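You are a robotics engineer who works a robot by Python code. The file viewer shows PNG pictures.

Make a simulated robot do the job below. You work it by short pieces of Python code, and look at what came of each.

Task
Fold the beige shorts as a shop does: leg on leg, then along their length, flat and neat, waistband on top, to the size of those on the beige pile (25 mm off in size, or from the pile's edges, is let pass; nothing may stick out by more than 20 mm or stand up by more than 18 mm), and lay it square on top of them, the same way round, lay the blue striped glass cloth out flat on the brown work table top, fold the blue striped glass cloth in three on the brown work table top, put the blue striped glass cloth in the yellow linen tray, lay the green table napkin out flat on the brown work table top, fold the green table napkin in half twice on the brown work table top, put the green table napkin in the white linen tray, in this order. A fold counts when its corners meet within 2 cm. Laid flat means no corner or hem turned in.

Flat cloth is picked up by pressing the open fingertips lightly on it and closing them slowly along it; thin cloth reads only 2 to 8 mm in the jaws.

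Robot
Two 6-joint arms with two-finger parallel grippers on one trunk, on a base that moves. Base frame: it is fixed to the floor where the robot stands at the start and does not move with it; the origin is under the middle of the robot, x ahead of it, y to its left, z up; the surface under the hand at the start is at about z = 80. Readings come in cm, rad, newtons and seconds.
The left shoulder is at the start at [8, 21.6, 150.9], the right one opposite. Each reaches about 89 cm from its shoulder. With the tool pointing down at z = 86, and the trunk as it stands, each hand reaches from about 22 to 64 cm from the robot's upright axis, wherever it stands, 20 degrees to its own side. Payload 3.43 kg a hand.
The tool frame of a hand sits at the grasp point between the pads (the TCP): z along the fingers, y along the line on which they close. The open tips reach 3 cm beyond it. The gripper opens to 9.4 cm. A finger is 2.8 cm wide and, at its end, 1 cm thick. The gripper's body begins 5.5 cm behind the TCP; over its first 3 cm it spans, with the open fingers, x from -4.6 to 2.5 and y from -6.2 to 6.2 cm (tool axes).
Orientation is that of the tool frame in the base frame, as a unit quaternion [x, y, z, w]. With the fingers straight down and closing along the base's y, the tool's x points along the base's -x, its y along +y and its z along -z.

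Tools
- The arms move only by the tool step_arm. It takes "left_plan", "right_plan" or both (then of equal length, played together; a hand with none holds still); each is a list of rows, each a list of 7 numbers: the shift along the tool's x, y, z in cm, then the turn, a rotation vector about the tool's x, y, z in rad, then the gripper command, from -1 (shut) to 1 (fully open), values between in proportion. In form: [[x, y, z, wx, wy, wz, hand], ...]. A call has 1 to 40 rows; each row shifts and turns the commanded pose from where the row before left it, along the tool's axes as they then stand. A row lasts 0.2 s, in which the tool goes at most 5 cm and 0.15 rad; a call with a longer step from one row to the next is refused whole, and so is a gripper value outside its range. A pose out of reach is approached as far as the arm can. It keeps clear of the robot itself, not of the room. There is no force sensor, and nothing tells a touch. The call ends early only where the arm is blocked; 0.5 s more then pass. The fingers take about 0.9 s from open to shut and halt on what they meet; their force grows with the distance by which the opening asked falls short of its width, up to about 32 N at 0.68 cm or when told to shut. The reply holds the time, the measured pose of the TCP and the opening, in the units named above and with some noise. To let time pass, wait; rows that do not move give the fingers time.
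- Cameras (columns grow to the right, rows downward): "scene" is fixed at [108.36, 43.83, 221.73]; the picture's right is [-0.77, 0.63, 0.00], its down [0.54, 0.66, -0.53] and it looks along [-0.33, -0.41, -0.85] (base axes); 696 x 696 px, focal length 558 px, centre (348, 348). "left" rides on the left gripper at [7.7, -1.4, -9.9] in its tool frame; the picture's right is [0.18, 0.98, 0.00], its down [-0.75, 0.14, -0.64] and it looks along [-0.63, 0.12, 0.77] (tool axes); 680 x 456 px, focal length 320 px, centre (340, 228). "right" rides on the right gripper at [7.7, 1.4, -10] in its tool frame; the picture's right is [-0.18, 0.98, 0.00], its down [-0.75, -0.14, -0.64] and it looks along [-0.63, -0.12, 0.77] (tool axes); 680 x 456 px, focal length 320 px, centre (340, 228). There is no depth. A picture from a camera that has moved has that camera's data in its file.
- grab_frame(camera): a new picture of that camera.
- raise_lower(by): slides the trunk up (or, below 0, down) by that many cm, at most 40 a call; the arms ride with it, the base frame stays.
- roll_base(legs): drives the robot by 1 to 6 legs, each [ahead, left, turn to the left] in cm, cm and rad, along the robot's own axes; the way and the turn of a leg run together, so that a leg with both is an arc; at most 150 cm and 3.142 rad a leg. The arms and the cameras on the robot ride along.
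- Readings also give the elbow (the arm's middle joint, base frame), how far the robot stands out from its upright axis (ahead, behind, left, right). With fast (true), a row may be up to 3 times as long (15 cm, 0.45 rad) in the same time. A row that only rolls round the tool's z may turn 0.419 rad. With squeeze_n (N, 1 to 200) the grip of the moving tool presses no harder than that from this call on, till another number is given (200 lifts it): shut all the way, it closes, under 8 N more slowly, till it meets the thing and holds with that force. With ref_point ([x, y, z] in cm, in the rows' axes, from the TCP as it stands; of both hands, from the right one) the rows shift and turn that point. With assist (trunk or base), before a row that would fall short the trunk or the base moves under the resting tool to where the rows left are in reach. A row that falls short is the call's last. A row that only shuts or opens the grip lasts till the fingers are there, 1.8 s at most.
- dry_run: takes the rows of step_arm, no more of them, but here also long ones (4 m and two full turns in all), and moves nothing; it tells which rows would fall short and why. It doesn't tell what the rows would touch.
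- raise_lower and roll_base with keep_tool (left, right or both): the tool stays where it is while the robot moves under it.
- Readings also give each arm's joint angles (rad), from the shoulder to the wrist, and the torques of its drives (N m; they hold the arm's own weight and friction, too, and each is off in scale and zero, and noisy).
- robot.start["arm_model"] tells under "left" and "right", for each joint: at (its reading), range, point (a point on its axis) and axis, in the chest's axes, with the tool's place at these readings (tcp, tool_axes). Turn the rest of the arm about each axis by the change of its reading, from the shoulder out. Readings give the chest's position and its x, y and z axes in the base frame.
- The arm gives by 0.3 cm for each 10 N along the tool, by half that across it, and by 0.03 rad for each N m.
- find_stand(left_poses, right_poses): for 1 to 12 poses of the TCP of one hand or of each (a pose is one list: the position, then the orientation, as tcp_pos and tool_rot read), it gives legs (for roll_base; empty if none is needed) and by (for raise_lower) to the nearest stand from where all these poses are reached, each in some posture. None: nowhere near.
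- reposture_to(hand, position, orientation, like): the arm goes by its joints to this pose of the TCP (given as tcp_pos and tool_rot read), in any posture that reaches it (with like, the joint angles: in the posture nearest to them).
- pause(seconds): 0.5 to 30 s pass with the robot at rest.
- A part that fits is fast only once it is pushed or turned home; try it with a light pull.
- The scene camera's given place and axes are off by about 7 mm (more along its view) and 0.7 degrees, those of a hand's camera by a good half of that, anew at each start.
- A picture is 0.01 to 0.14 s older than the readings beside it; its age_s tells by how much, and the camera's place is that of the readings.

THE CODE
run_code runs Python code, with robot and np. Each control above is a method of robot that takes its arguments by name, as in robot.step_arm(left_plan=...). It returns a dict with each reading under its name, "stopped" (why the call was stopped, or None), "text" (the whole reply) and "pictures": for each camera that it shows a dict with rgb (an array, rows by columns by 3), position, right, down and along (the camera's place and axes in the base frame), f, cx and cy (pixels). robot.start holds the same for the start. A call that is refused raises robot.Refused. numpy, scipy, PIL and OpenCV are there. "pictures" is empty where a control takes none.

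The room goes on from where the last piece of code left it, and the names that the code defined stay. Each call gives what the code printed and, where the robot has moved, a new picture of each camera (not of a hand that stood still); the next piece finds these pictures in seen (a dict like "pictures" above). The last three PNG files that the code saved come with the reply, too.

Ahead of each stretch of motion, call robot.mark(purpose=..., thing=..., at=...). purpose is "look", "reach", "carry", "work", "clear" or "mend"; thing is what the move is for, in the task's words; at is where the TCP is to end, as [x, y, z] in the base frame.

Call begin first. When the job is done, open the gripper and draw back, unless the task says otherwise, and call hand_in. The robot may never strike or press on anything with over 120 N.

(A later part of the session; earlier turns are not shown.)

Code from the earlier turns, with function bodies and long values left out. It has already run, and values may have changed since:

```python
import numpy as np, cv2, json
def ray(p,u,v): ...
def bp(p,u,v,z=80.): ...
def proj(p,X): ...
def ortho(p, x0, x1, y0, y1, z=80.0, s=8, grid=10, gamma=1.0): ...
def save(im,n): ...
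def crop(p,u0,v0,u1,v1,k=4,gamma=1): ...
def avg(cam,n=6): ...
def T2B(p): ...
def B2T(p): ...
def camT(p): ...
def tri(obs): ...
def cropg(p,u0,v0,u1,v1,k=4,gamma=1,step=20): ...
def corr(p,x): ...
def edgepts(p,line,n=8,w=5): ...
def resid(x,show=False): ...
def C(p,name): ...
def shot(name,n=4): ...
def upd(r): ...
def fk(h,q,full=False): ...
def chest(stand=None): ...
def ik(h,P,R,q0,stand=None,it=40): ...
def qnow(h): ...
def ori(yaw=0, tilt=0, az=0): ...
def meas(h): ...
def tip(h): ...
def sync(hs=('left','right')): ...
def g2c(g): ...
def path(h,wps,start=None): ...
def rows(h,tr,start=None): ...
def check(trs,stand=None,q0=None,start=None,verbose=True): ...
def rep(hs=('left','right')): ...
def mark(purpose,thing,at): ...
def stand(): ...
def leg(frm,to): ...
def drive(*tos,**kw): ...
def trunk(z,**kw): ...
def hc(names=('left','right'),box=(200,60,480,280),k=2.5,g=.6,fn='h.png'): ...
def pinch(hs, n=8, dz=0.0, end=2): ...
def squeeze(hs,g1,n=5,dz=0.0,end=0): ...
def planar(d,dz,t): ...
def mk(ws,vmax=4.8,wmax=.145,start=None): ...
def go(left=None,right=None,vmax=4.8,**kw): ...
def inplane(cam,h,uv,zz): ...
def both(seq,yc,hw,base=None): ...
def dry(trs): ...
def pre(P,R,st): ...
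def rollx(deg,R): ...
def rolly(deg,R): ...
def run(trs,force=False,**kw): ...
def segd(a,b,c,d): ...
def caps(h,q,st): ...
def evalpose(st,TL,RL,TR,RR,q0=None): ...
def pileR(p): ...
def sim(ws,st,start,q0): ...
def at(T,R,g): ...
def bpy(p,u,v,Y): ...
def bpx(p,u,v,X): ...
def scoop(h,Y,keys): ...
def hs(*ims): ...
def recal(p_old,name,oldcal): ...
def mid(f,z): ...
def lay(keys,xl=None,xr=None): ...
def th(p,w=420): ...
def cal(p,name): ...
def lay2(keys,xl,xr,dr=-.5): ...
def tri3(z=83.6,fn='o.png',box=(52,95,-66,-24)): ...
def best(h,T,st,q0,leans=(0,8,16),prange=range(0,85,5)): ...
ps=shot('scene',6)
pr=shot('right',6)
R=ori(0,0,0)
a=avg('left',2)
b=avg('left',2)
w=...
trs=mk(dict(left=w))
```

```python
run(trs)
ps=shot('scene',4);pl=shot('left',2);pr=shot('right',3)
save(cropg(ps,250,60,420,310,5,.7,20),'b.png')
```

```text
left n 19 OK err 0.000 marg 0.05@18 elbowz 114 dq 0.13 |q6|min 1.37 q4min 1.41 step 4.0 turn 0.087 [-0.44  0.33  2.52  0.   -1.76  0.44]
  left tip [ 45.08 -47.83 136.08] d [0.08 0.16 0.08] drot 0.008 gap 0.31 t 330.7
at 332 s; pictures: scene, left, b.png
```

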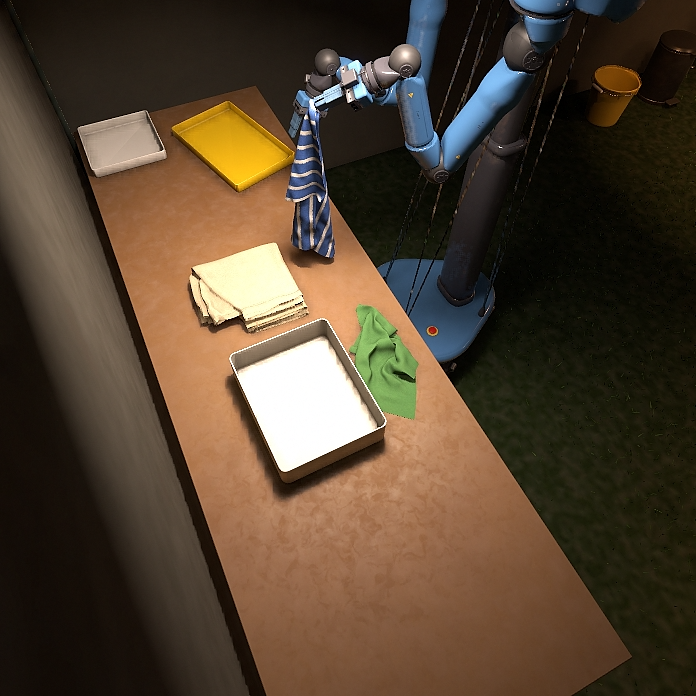

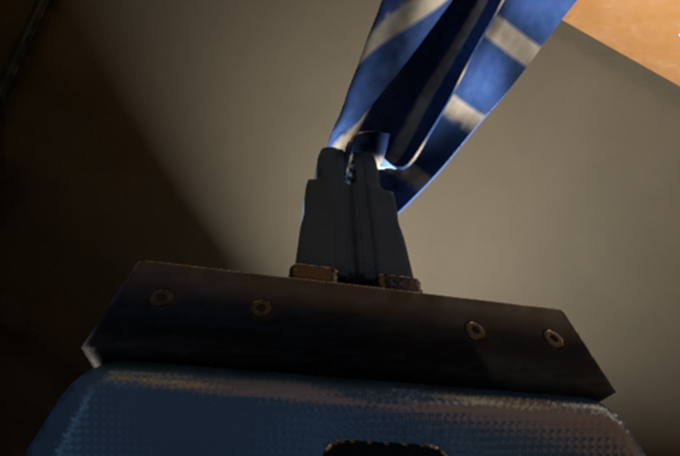

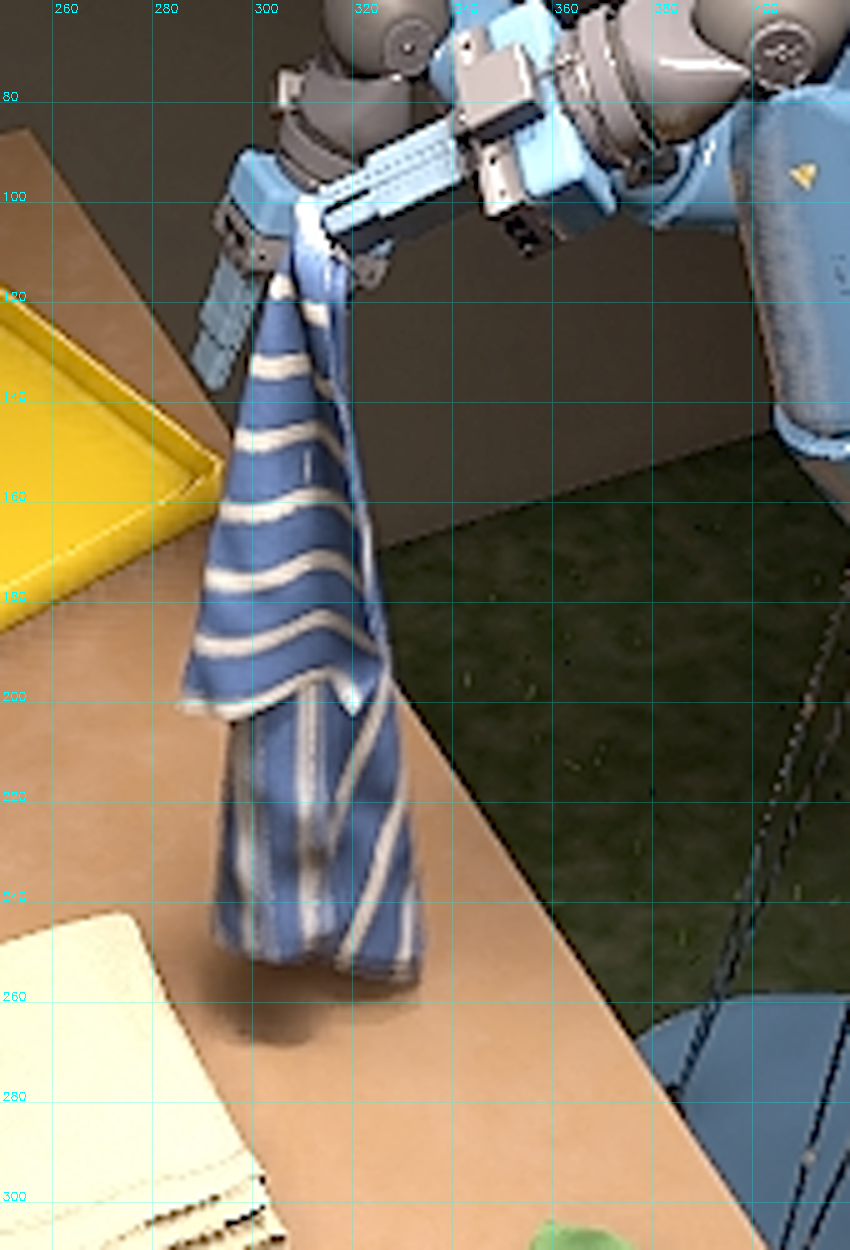

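```python
ps=shot('scene',4);pr=shot('right',4)
save(cropg(ps,270,150,350,275,9,.7,10),'b.png')
save(cv2.resize((255*(pr['rgb']/255.)**.6).astype(np.uint8),None,fx=1.8,fy=1.8),'a.png')
for u,v in[(320,202),(286,201),(333,257),(296,250)]:
    print(u,v,[bp(ps,u,v,z).round(1).tolist() for z in((100,104,108) if v<210 else (80.1,83,86))])
```

```text
320 202 [[43.2, -52.2, 100.0], [44.9, -48.3, 104.0], [46.6, -44.3, 108.0]]
286 201 [[52.4, -57.0, 100.0], [53.9, -52.9, 104.0], [55.3, -48.7, 108.0]]
333 257 [[41.5, -46.5, 80.1], [42.6, -44.1, 83.0], [43.7, -41.7, 86.0]]
296 250 [[51.4, -54.5, 80.1], [52.3, -52.0, 83.0], [53.2, -49.4, 86.0]]
at 336 s; pictures: b.png, a.png
```

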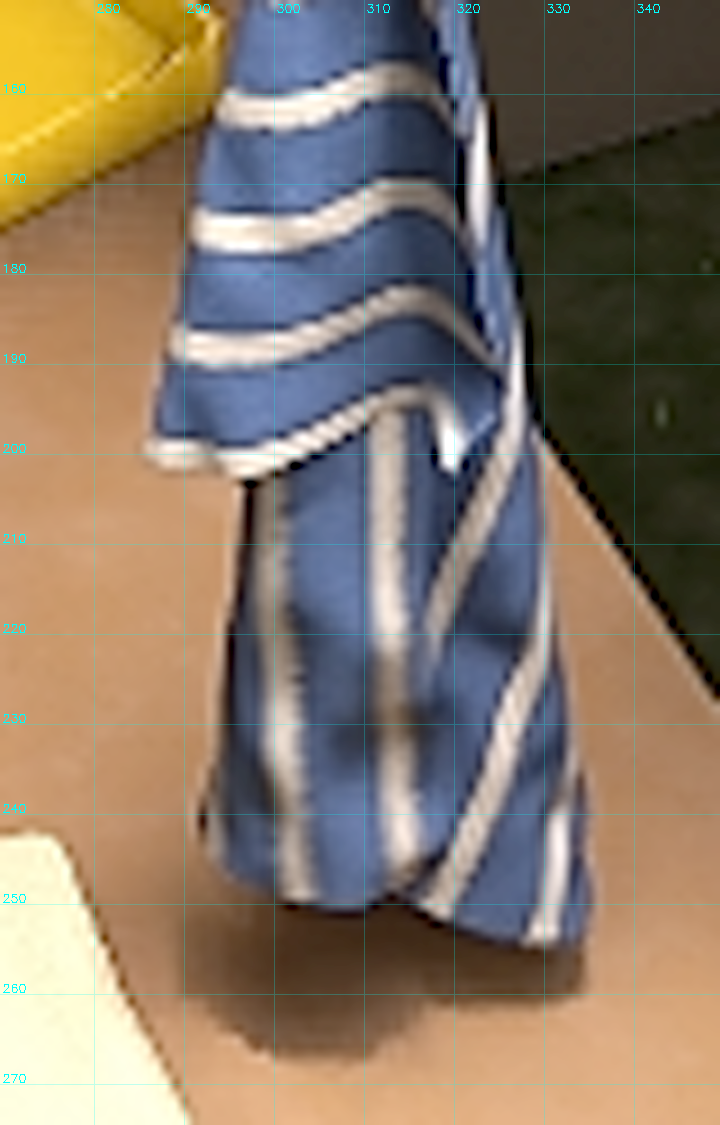

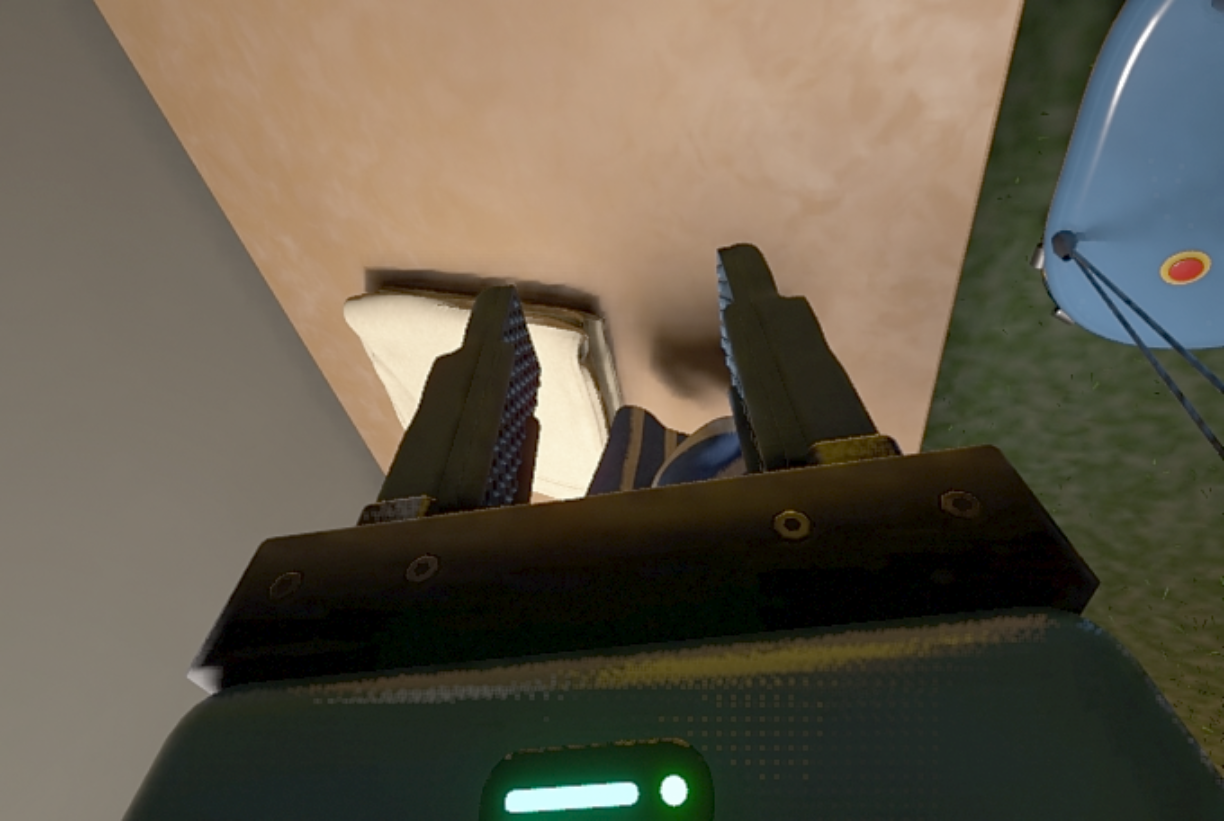

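```python
for st in[(-7,-49,0,150.9),(-15,-49,0,150.9),(-22,-49,0,150.9)]:
  for t,az in[(55,25),(70,15),(70,35),(55,50)]:
    out,cl=evalpose(st,[45,-48,131.5],ori(0,62,-25),np.array([45,-48,100])-12*ori(0,t,az)[:,2],ori(0,t,az))
    print(st[0],t,az,{h:(round(v[0],2),v[1].round(2)) for h,v in out.items()},round(cl,1))
```

```text
-7 55 25 {'left': (np.float64(0.08), array([-0.44,  0.18,  2.49, -0.  , -1.59,  0.44])), 'right': (np.float64(0.33), array([-0.53, -0.42,  2.23, -0.1 , -0.86,  0.55]))} 13.0
-7 70 15 {'left': (np.float64(0.08), array([-0.44,  0.18,  2.49, -0.  , -1.59,  0.44])), 'right': (np.float64(0.56), array([-0.87, -0.48,  2.01, -1.04, -0.67,  1.42]))} 15.4
-7 70 35 {'left': (np.float64(0.08), array([-0.44,  0.18,  2.49, -0.  , -1.59,  0.44])), 'right': (np.float64(0.54), array([-0.2 , -0.51,  2.03,  0.9 , -0.5 , -0.37]))} 19.6
-7 55 50 {'left': (np.float64(0.08), array([-0.44,  0.18,  2.49, -0.  , -1.59,  0.44])), 'right': (np.float64(0.44), array([-0.01, -0.27,  2.13,  0.73, -1.21, -0.02]))} 16.9
-15 55 25 {'left': (np.float64(0.32), array([-0.34,  0.32,  2.25,  0.08, -1.49,  0.38])), 'right': (np.float64(0.49), array([-0.38, -0.21,  2.07,  0.06, -0.91,  0.37]))} 13.0
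-15 70 15 {'left': (np.float64(0.32), array([-0.34,  0.32,  2.25,  0.08, -1.49,  0.38])), 'right': (np.float64(0.66), array([-0.61, -0.31,  1.9 , -0.74, -0.5 ,  1.06]))} 15.6
-15 70 35 {'left': (np.float64(0.32), array([-0.34,  0.32,  2.25,  0.08, -1.49,  0.38])), 'right': (np.float64(0.68), array([-0.14, -0.29,  1.88,  0.87, -0.59, -0.34]))} 19.6
-15 55 50 {'left': (np.float64(0.32), array([-0.34,  0.32,  2.25,  0.08, -1.49,  0.38])), 'right': (np.float64(0.65), array([-0.01, -0.05,  1.92,  0.72, -1.22, -0.01]))} 16.9
-22 55 25 {'left': (np.float64(0.55), array([-0.29,  0.45,  2.01,  0.14, -1.39,  0.34])), 'right': (np.float64(0.67), array([-0.3 , -0.02,  1.89,  0.14, -0.92,  0.28]))} 13.0
-22 70 15 {'left': (np.float64(0.55), array([-0.29,  0.45,  2.01,  0.14, -1.39,  0.34])), 'right': (np.float64(0.81), array([-0.48, -0.15,  1.76, -0.49, -0.44,  0.79]))} 16.6
-22 70 35 {'left': (np.float64(0.55), array([-0.29,  0.45,  2.01,  0.14, -1.39,  0.34])), 'right': (np.float64(0.85), array([-0.11, -0.1 ,  1.71,  0.88, -0.63, -0.35]))} 19.6
-22 55 50 {'left': (np.float64(0.55), array([-0.29,  0.45,  2.01,  0.14, -1.39,  0.34])), 'right': (np.float64(0.81), array([-0.01,  0.14,  1.7 ,  0.73, -1.2 , -0.03]))} 16.9
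at 336 s; pictures: none, as the robot has not moved
```

```python
mark('reach','blue striped glass cloth',[31,-55,103])
go(left=[(12,[45,-48,131.5],ori(0,60,-25),0)],right=[(6,[34,-65,105],ori(45,42,15),6),(6,[32,-54,102],ori(0,60,20),6)])
ps=shot('scene',4);pr=shot('right',4)
save(cropg(ps,270,110,380,285,6,.7,10),'b.png')
save(cropg(pr,100,0,580,300,3,.55,20),'a.png')
```

```text
left n 16 OK err 0.000 marg 0.05@0 elbowz 116 dq 0.01 |q6|min 1.65 q4min 2.48 step 0.4 turn 0.003 [-0.44  0.22  2.48  0.   -1.65  0.44]
right n 16 OK err 0.001 marg 0.21@6 elbowz 114 dq 0.27 |q6|min 0.59 q4min 2.12 step 1.9 turn 0.129 [-0.67 -0.57  2.12 -0.53 -0.59  0.97]
  left tip [ 44.99 -47.86 131.54] d [-0.01  0.15  0.03] drot 0.007 gap 0.31 t 339.2
  right tip [ 31.82 -53.8  101.94] d [-0.18  0.2  -0.06] drot 0.007 gap 6.0 t 339.2
at 340 s; pictures: scene, right, left, b.png, a.png
```

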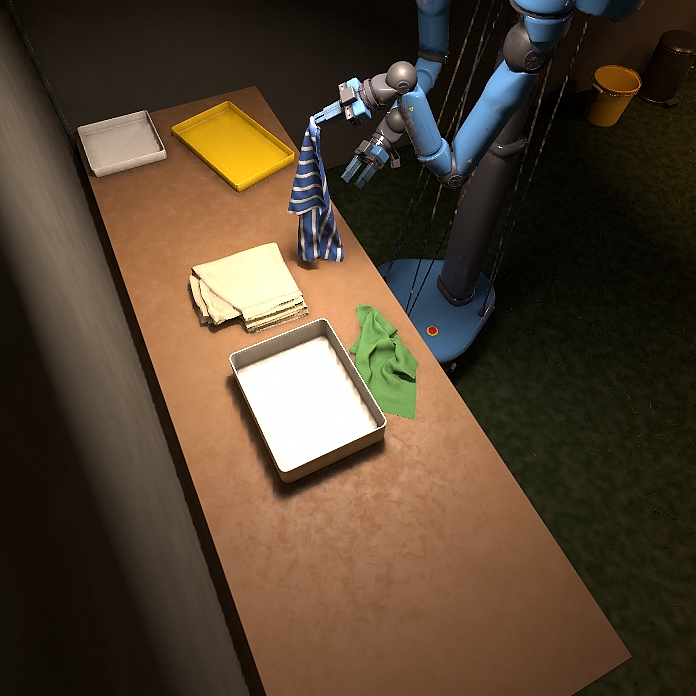

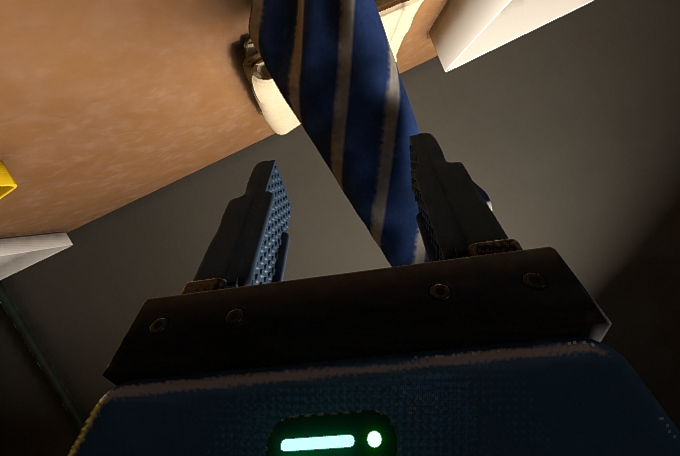

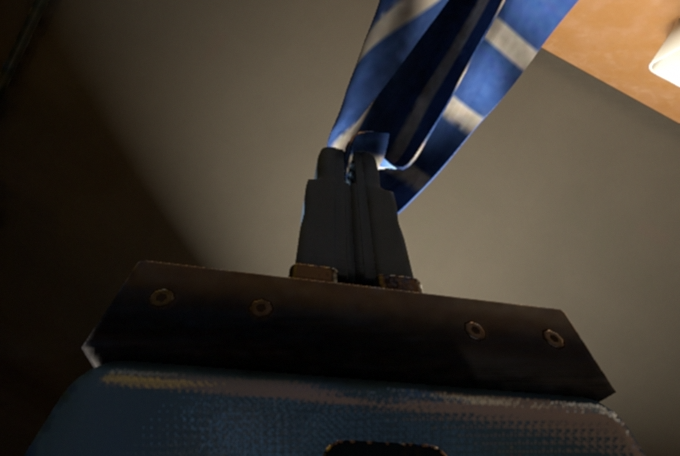

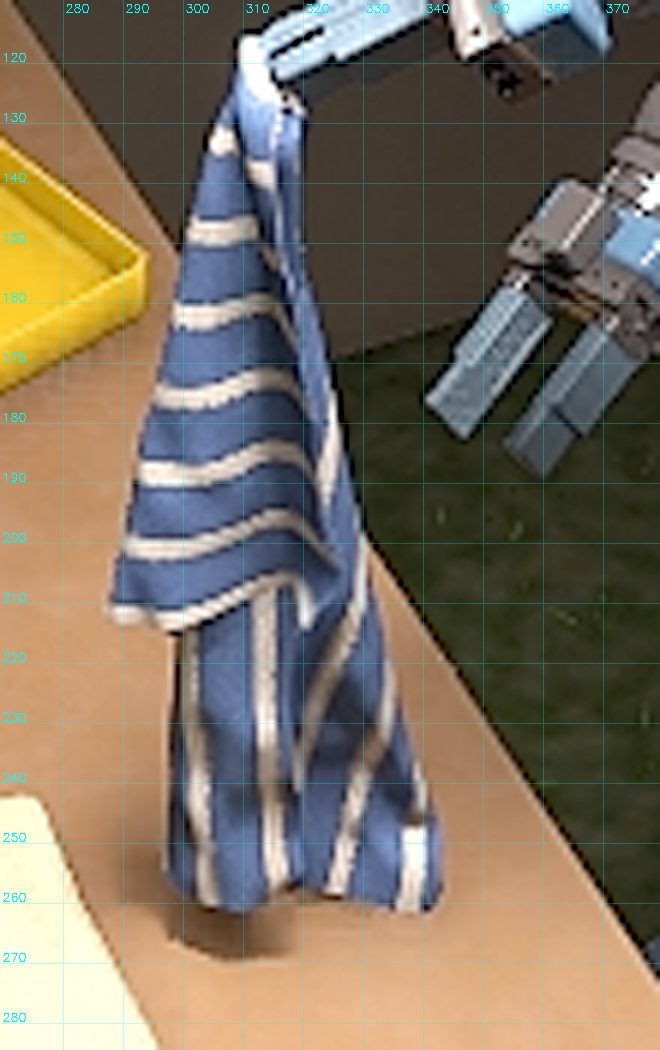

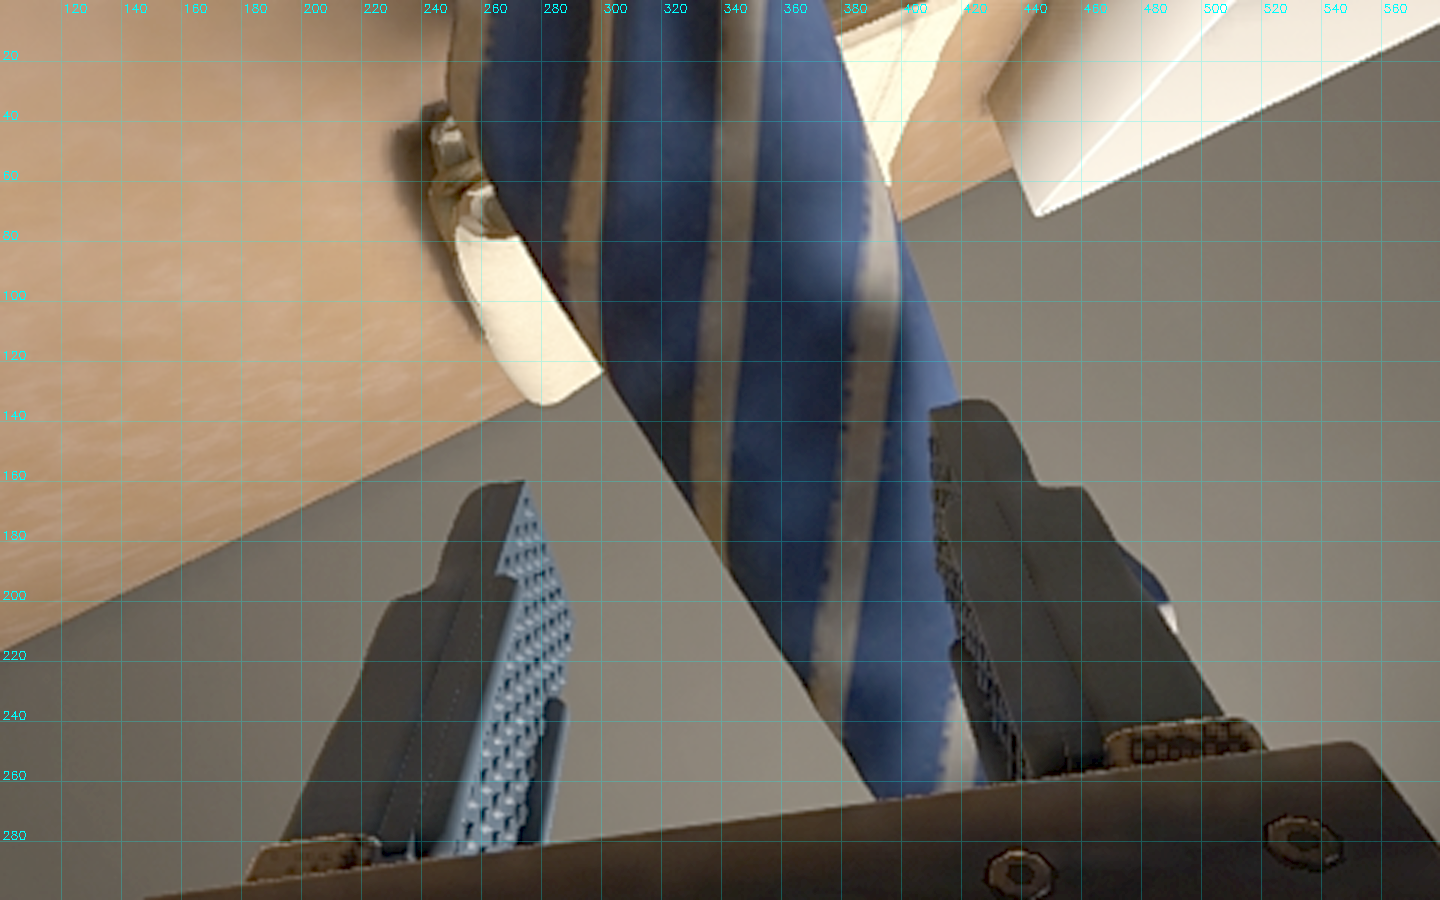

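```python
print(tri([(ps,325,203),(pr,490,206)]))
for z in(98,100,102,104): 
    P=bp(ps,321,214,z);print(z,P.round(1),proj(pr,P).round(0),np.linalg.norm(P-tip('left')).round(1),'| left sil',bp(ps,288,212,z).round(1),np.linalg.norm(bp(ps,288,212,z)-tip('left')).round(1),proj(pr,bp(ps,288,212,z)).round(0))
pl=shot('left',3)
print(tri([(pl,463,113),(ps,313,139)]),tri([(pl,518,43),(ps,315,152)]))
save(cropg(pl,300,0,600,240,4,.55,20),'a.png')
```

```text
(array([ 46.39, -41.14, 109.99]), array([0.18, 0.18]))
98 [ 44.2 -49.3  98. ] [362. 123.] 33.6 | left sil [ 53.  -54.3  98. ] 35.1 [312. 162.]
100 [ 45.  -47.4 100. ] [390. 137.] 31.5 | left sil [ 53.7 -52.4 100. ] 33.0 [335. 171.]
102 [ 45.9 -45.5 102. ] [416. 150.] 29.6 | left sil [ 54.4 -50.4 102. ] 31.1 [358. 180.]
104 [ 46.7 -43.6 104. ] [440. 162.] 27.9 | left sil [ 55.1 -48.4 104. ] 29.3 [379. 188.]
(array([ 46.66, -45.46, 126.74]), array([1.57, 1.57])) (array([ 46.18, -45.06, 123.05]), array([1.57, 1.57]))
at 340 s; pictures: a.png
```

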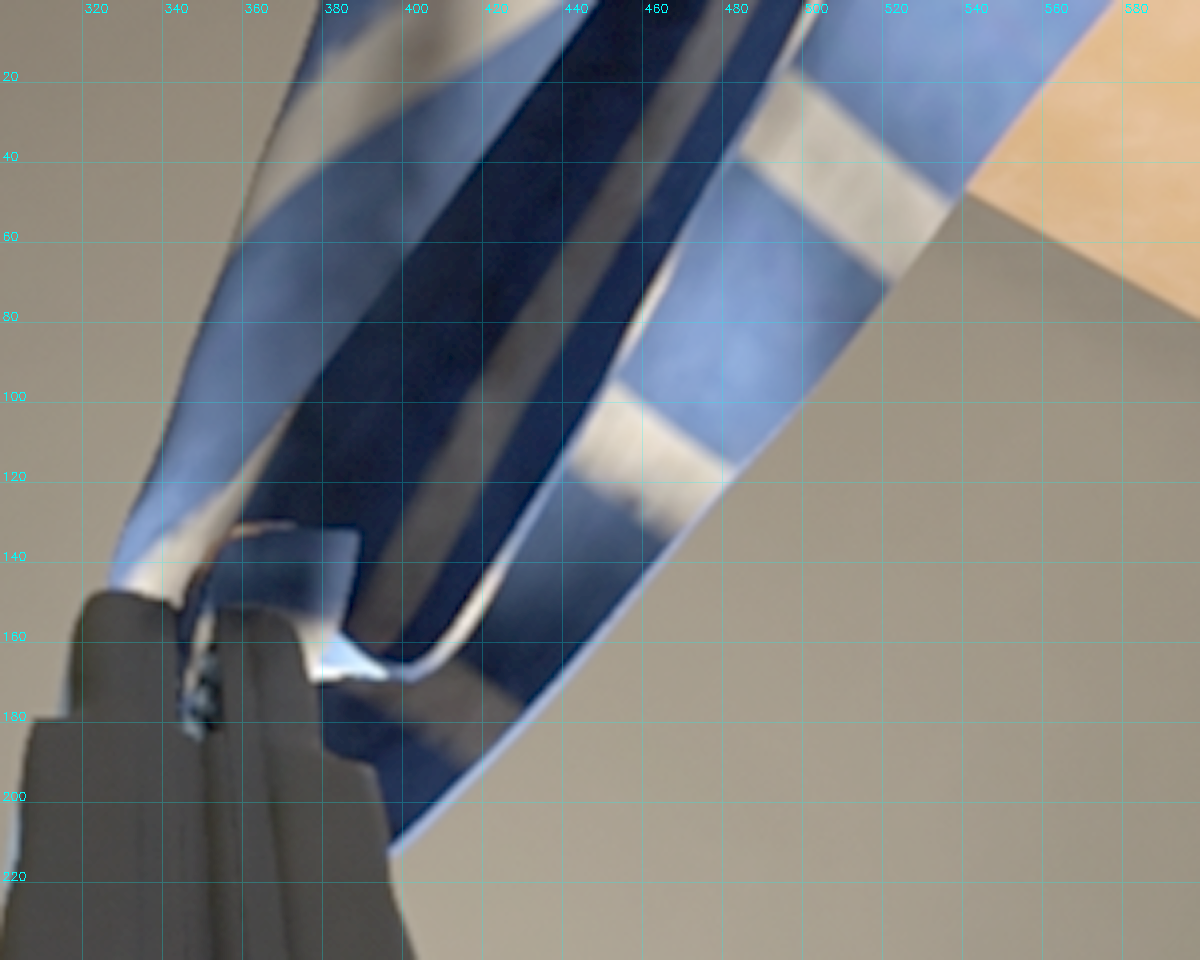

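```python
mark('work','blue striped glass cloth',[42.5,-47,133])
w=[(5,[45,-49,136],ori(-25,61,-25),0),(8,[45,-49,136.5],ori(-90,61,-25),0),(8,[45,-49,136.5],ori(-155,61,-25),0),(4,[45,-49,135.5],ori(-180,60,-25),0),(5,[45,-49,131.5],ori(-182,58,-25),0)]
go(left=w)
ps=shot('scene',4);pr=shot('right',4)
save(cropg(ps,270,110,380,285,6,.7,10),'b.png')
save(cropg(pr,100,0,580,300,3,.55,20),'a.png')
```

```text
left n 35 OK err 0.001 marg 0.06@23 elbowz 116 dq 0.13 |q6|min 1.66 q4min 2.46 step 1.1 turn 0.132 [-0.47  0.25  2.46 -0.03 -1.7  -2.73]
  left tip [ 45.08 -48.81 131.51] d [0.09 0.2  0.01] drot 0.007 gap 0.3 t 347.5
at 349 s; pictures: scene, left, b.png, a.png
```

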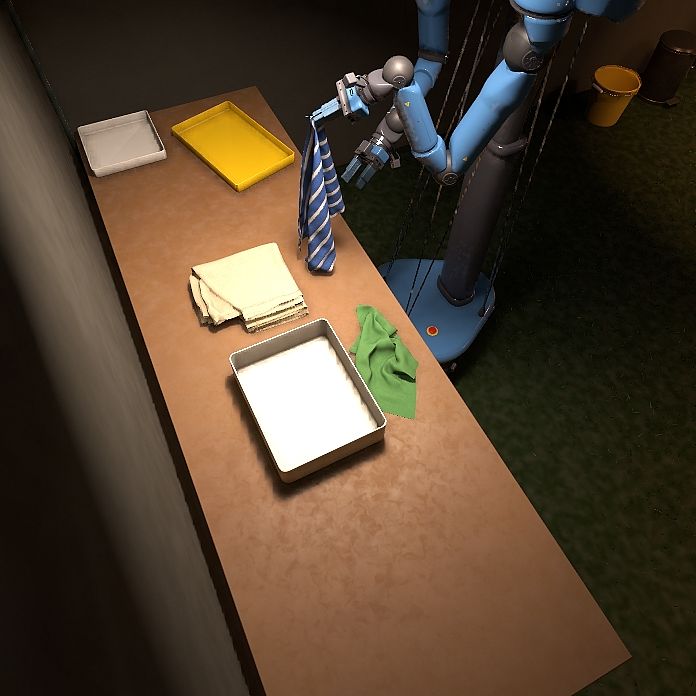

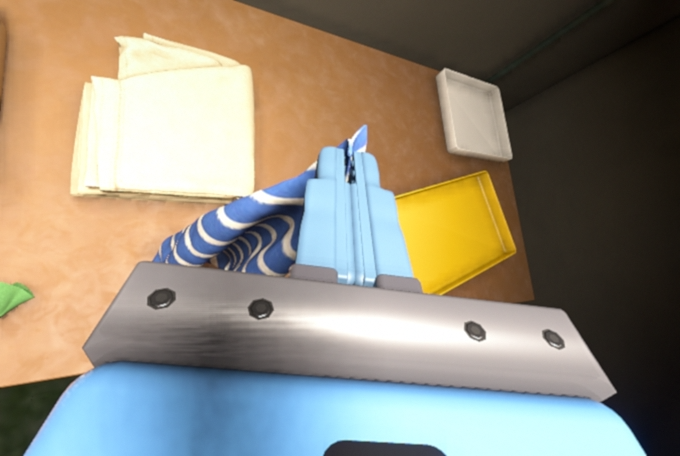

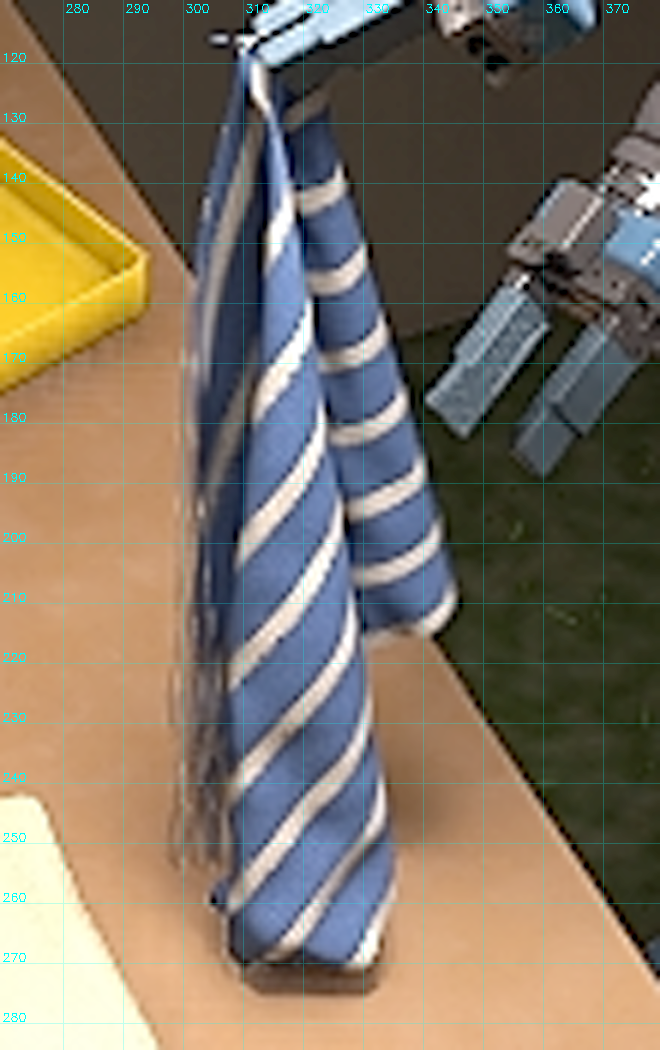

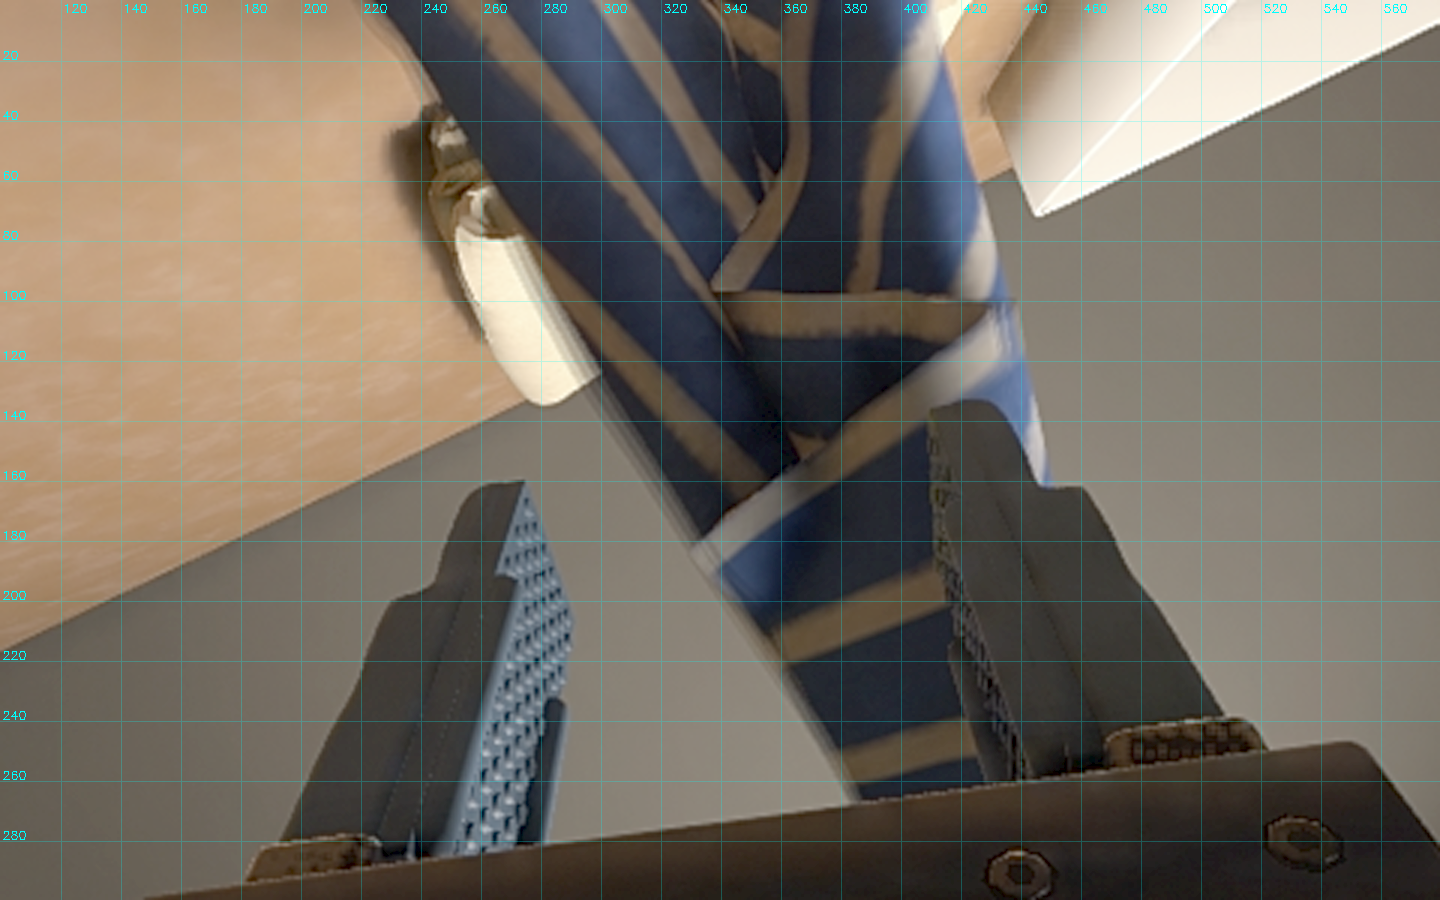

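```python
ps=shot('scene',4);pr=shot('right',4);pl=shot('left',3)
save(cropg(ps,290,150,370,250,10,.7,10),'b.png')
save(cropg(pr,280,60,480,280,5,.5,20),'a.png')
print(tri([(ps,345,210),(pr,436,106)]))
o,d=ray(pr,330,183);d/=np.linalg.norm(d)
for s_ in(18,20,22,24,26,28): 
    P=o+s_*d;print(s_,P.round(1),np.linalg.norm(P-tip('left')).round(1),proj(ps,P).round(0))
print(pr['position'])
```

```text
(array([ 37.76, -45.82, 100.1 ]), array([0.01, 0.01]))
18 [ 34.4 -54.5 101.7] 32.1 [343. 185.]
20 [ 36.4 -54.4 101.7] 31.6 [337. 187.]
22 [ 38.4 -54.3 101.6] 31.2 [331. 189.]
24 [ 40.4 -54.2 101.5] 30.9 [325. 192.]
26 [ 42.4 -54.1 101.4] 30.7 [320. 194.]
28 [ 44.4 -54.  101.3] 30.6 [314. 196.]
[ 16.46162541 -55.43840035 102.48449593]
at 352 s; pictures: b.png, a.png
```

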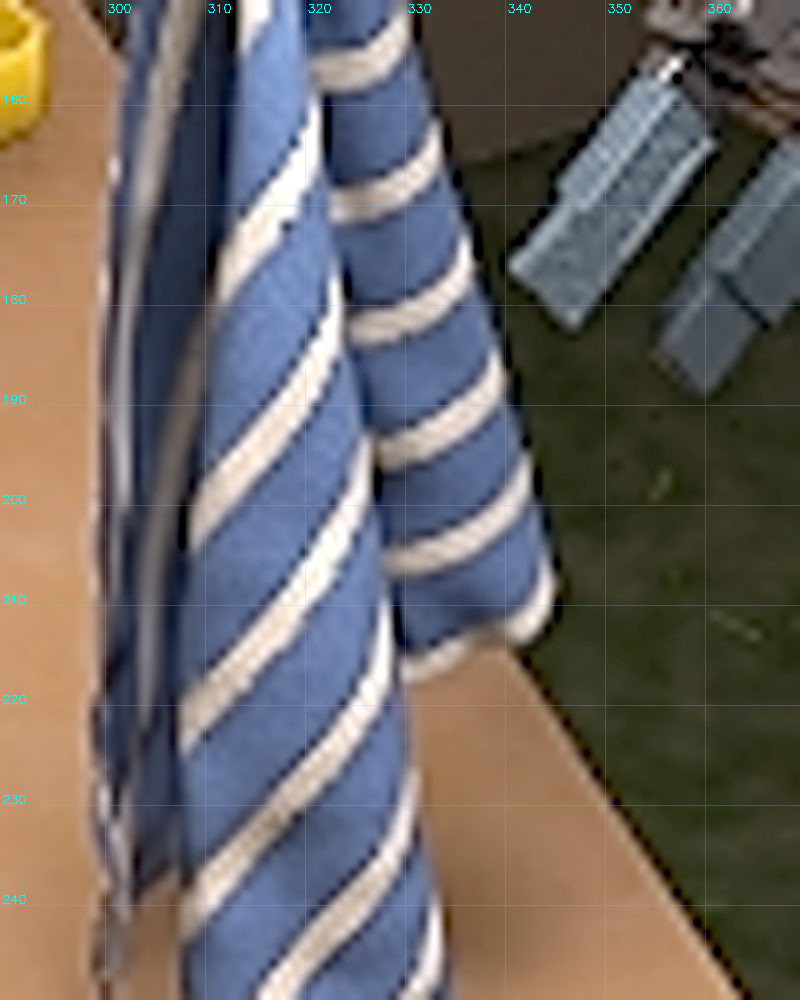

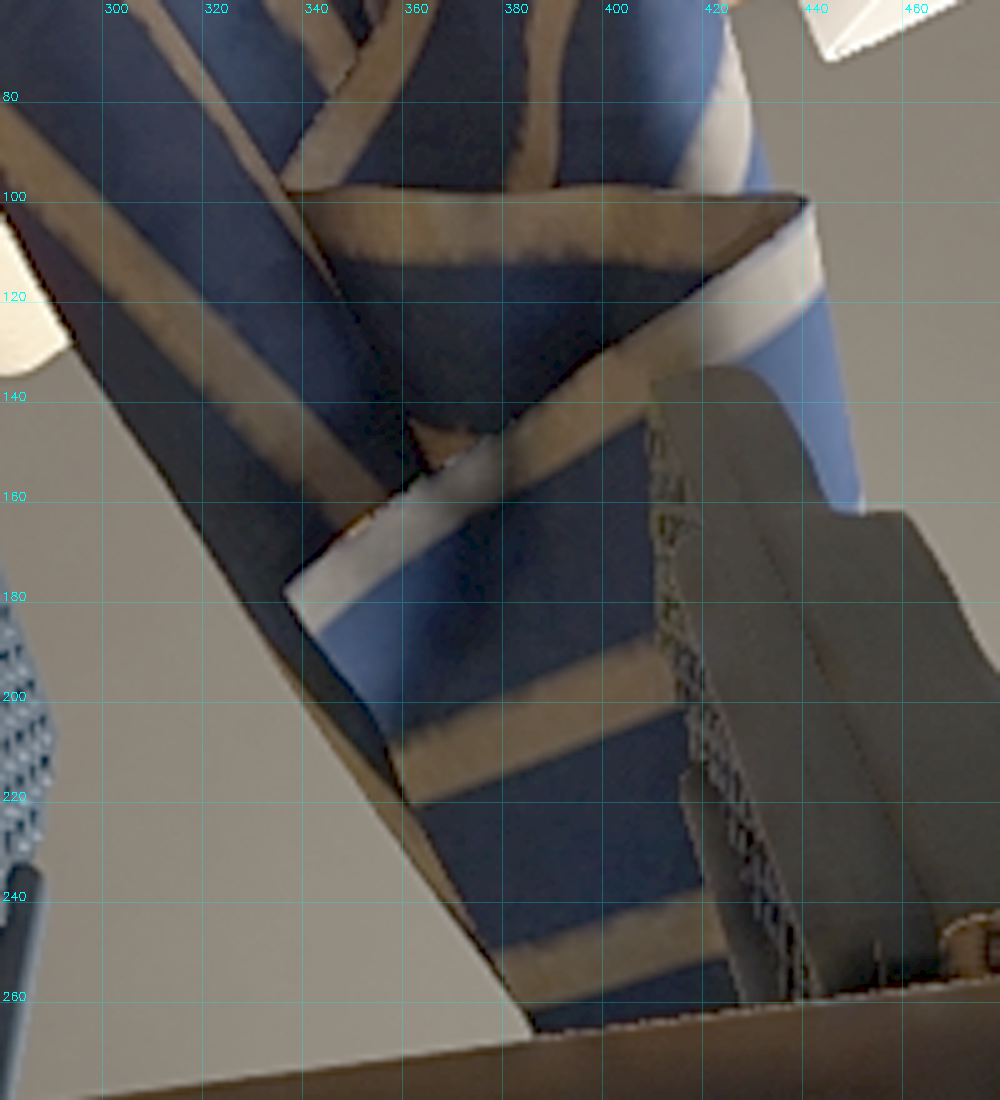

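```python
mark('reach','blue striped glass cloth',[41,-64,105])
go(right=[(6,[34,-60,103],ori(40,64,50),6.5),(6,[41,-62,104],ori(85,68,85),6.5)])
pr1=pr
fr=[shot('right',1) for i in range(3)]
ps=shot('scene',3);pr=shot('right',2)
save(cropg(ps,290,140,370,250,9,.7,10),'b.png')
save(cropg(pr,160,0,560,300,3,.5,20),'a.png')
```

```text
right n 12 OK err 0.001 marg 0.19@11 elbowz 114 dq 0.64 |q6|min 0.46 q4min 1.48 step 2.0 turn 0.136 [ 0.34  0.13  1.48  1.18 -1.81 -1.63]
  right tip [ 40.9  -61.84 104.09] d [-0.1   0.16  0.09] drot 0.004 gap 6.53 t 355.4
at 356 s; pictures: scene, right, b.png, a.png
```

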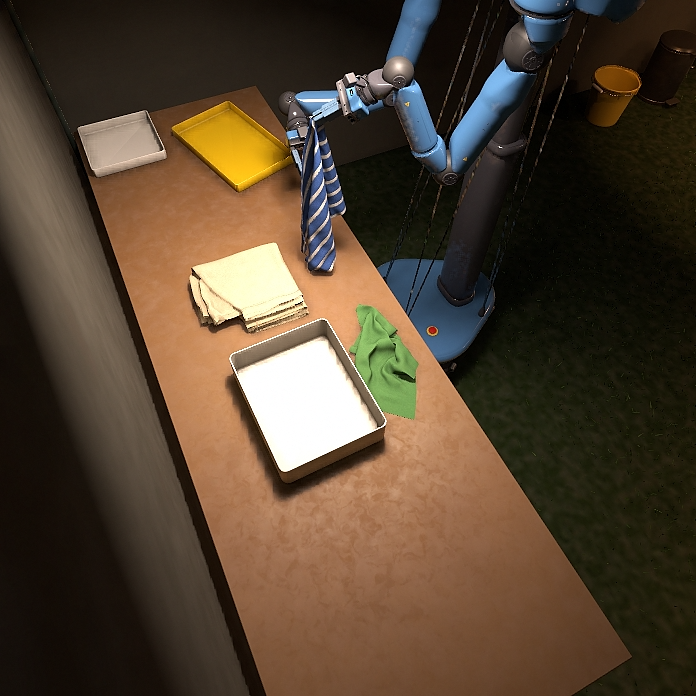

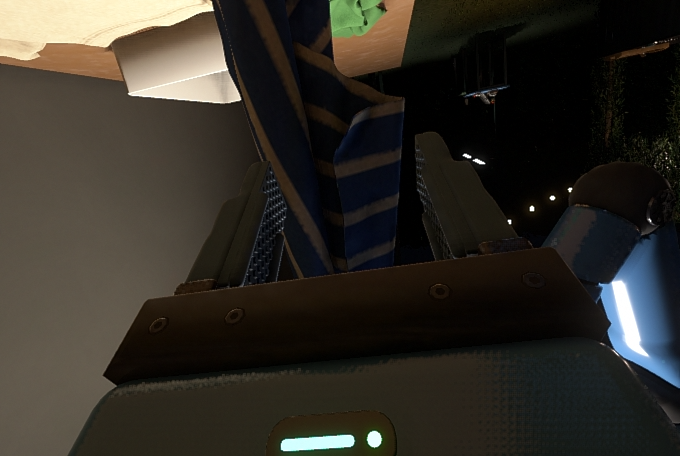

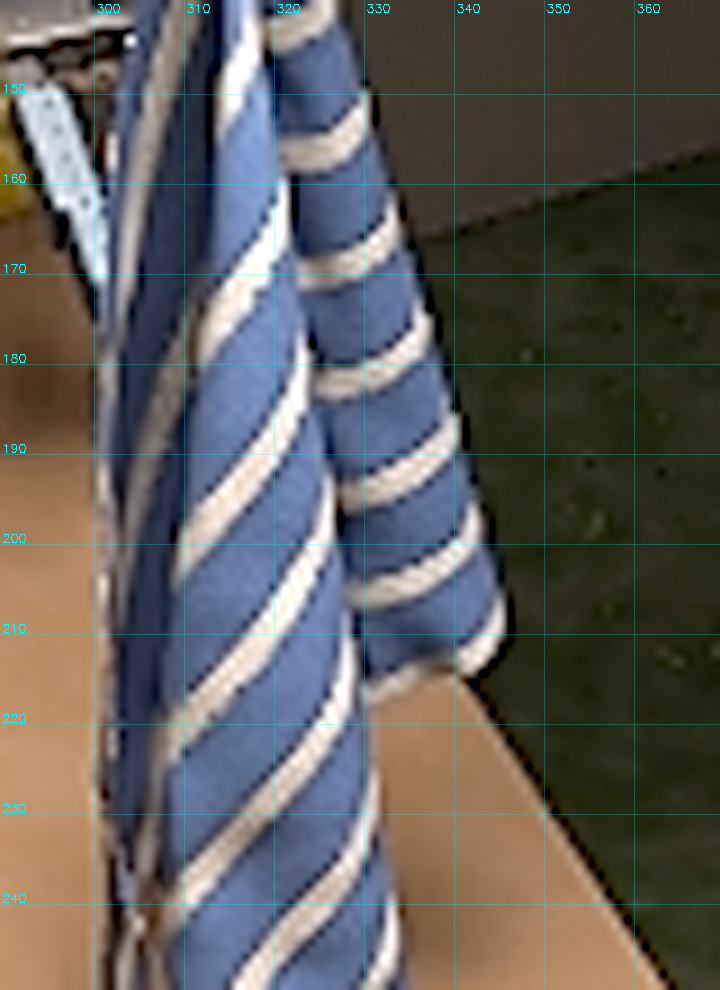

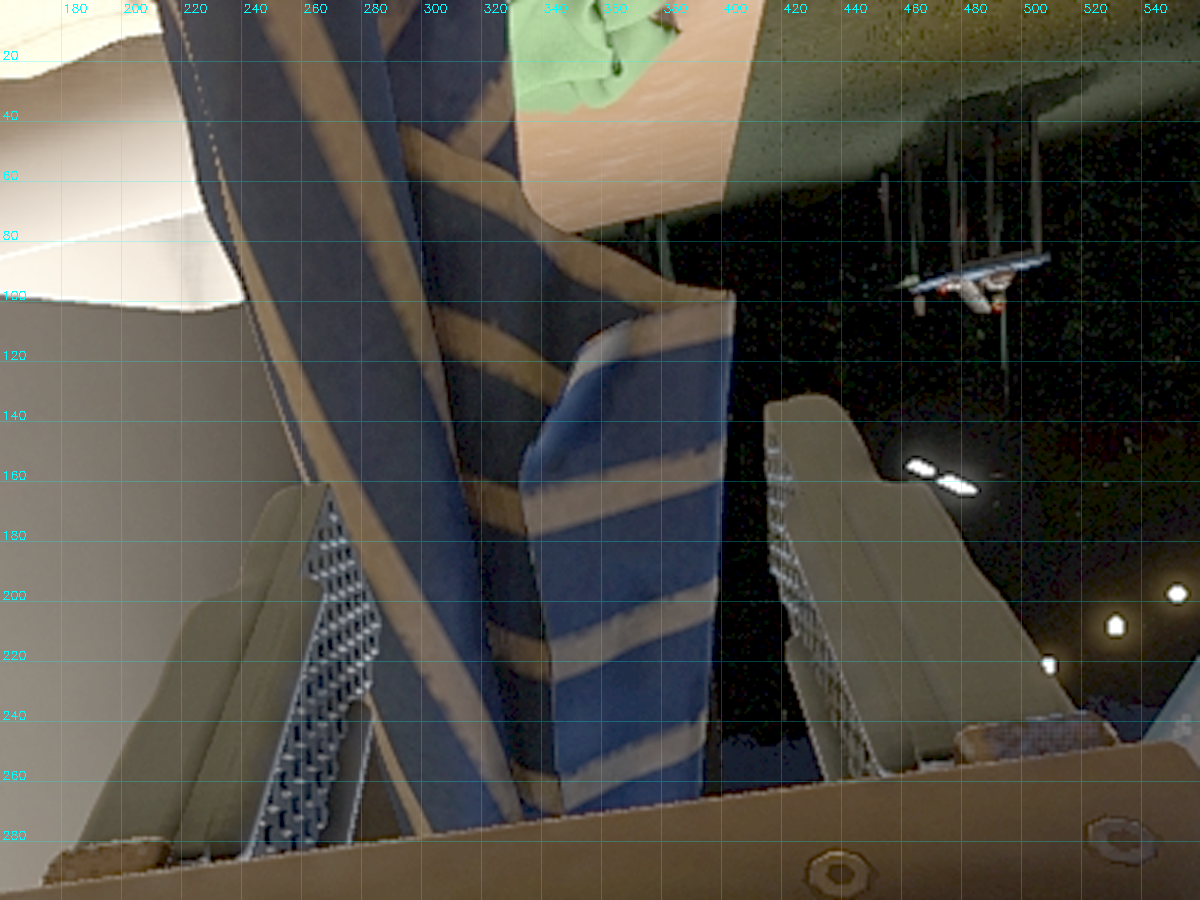

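```python
print('corner',tri([(pr,356,113),(pr1,337,178)]))
print('stripe7 end',tri([(pr,334,170),(pr1,359,215)]))
print('stripe6 end',tri([(pr,343,218),(pr1,379,255)]))
print('fold',tri([(pr,404,98),(pr1,441,100)]))
print('bundle inner edge',tri([(pr,293,42),(pr1,337,98)]))
for P in([42,-53,101],[44,-53,101],[46,-53,101]): print(P,proj(pr,np.array(P,float)).round(0))
```

```text
corner (array([ 40.66, -53.55, 101.23]), array([0.15, 0.15]))
stripe7 end (array([ 42.99, -53.04, 104.78]), array([0.03, 0.03]))
stripe6 end (array([ 42.98, -52.97, 108.59]), array([0., 0.]))
fold (array([ 37.06, -45.68, 100.18]), array([0.2, 0.2]))
bundle inner edge (array([ 44.91, -50.21,  95.07]), array([0.05, 0.05]))
[42, -53, 101] [338. 116.]
[44, -53, 101] [311. 121.]
[46, -53, 101] [286. 126.]
at 356 s; pictures: none, as the robot has not moved
```

```python
mark('reach','blue striped glass cloth',[41.7,-53.3,103.1])
R=ori(88,68,88)
go(right=[(3,[41.6,-57.5,104.4],R,5.2),(5,[41.8,-50.6,101.9],R,5.2)])
a=avg('right',1)
go(right=[(4,[41.6,-50.6,101.9],R,0)])
b=avg('right',2);ps=shot('scene',2)
save(hs(crop(a,220,20,480,280,3,.5),crop(b,220,20,480,280,3,.5)),'h.png')
```

```text
right n 8 OK err 0.001 marg 0.20@0 elbowz 115 dq 0.05 |q6|min 1.57 q4min 1.41 step 1.9 turn 0.021 [ 0.05  0.13  1.41  1.19 -1.57 -1.6 ]
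  right tip [ 41.73 -50.42 101.77] d [-0.08  0.18 -0.12] drot 0.006 gap 5.23 t 357.8
right n 4 OK err 0.000 marg 0.43@3 elbowz 115 dq 0.00 |q6|min 1.57 q4min 1.41 step 0.1 turn 0.000 [ 0.05  0.13  1.41  1.19 -1.57 -1.6 ]
  right tip [ 41.52 -50.4  101.83] d [-0.07  0.21 -0.05] drot 0.006 gap 0.21 t 366.1
at 367 s; pictures: scene, right, h.png
```

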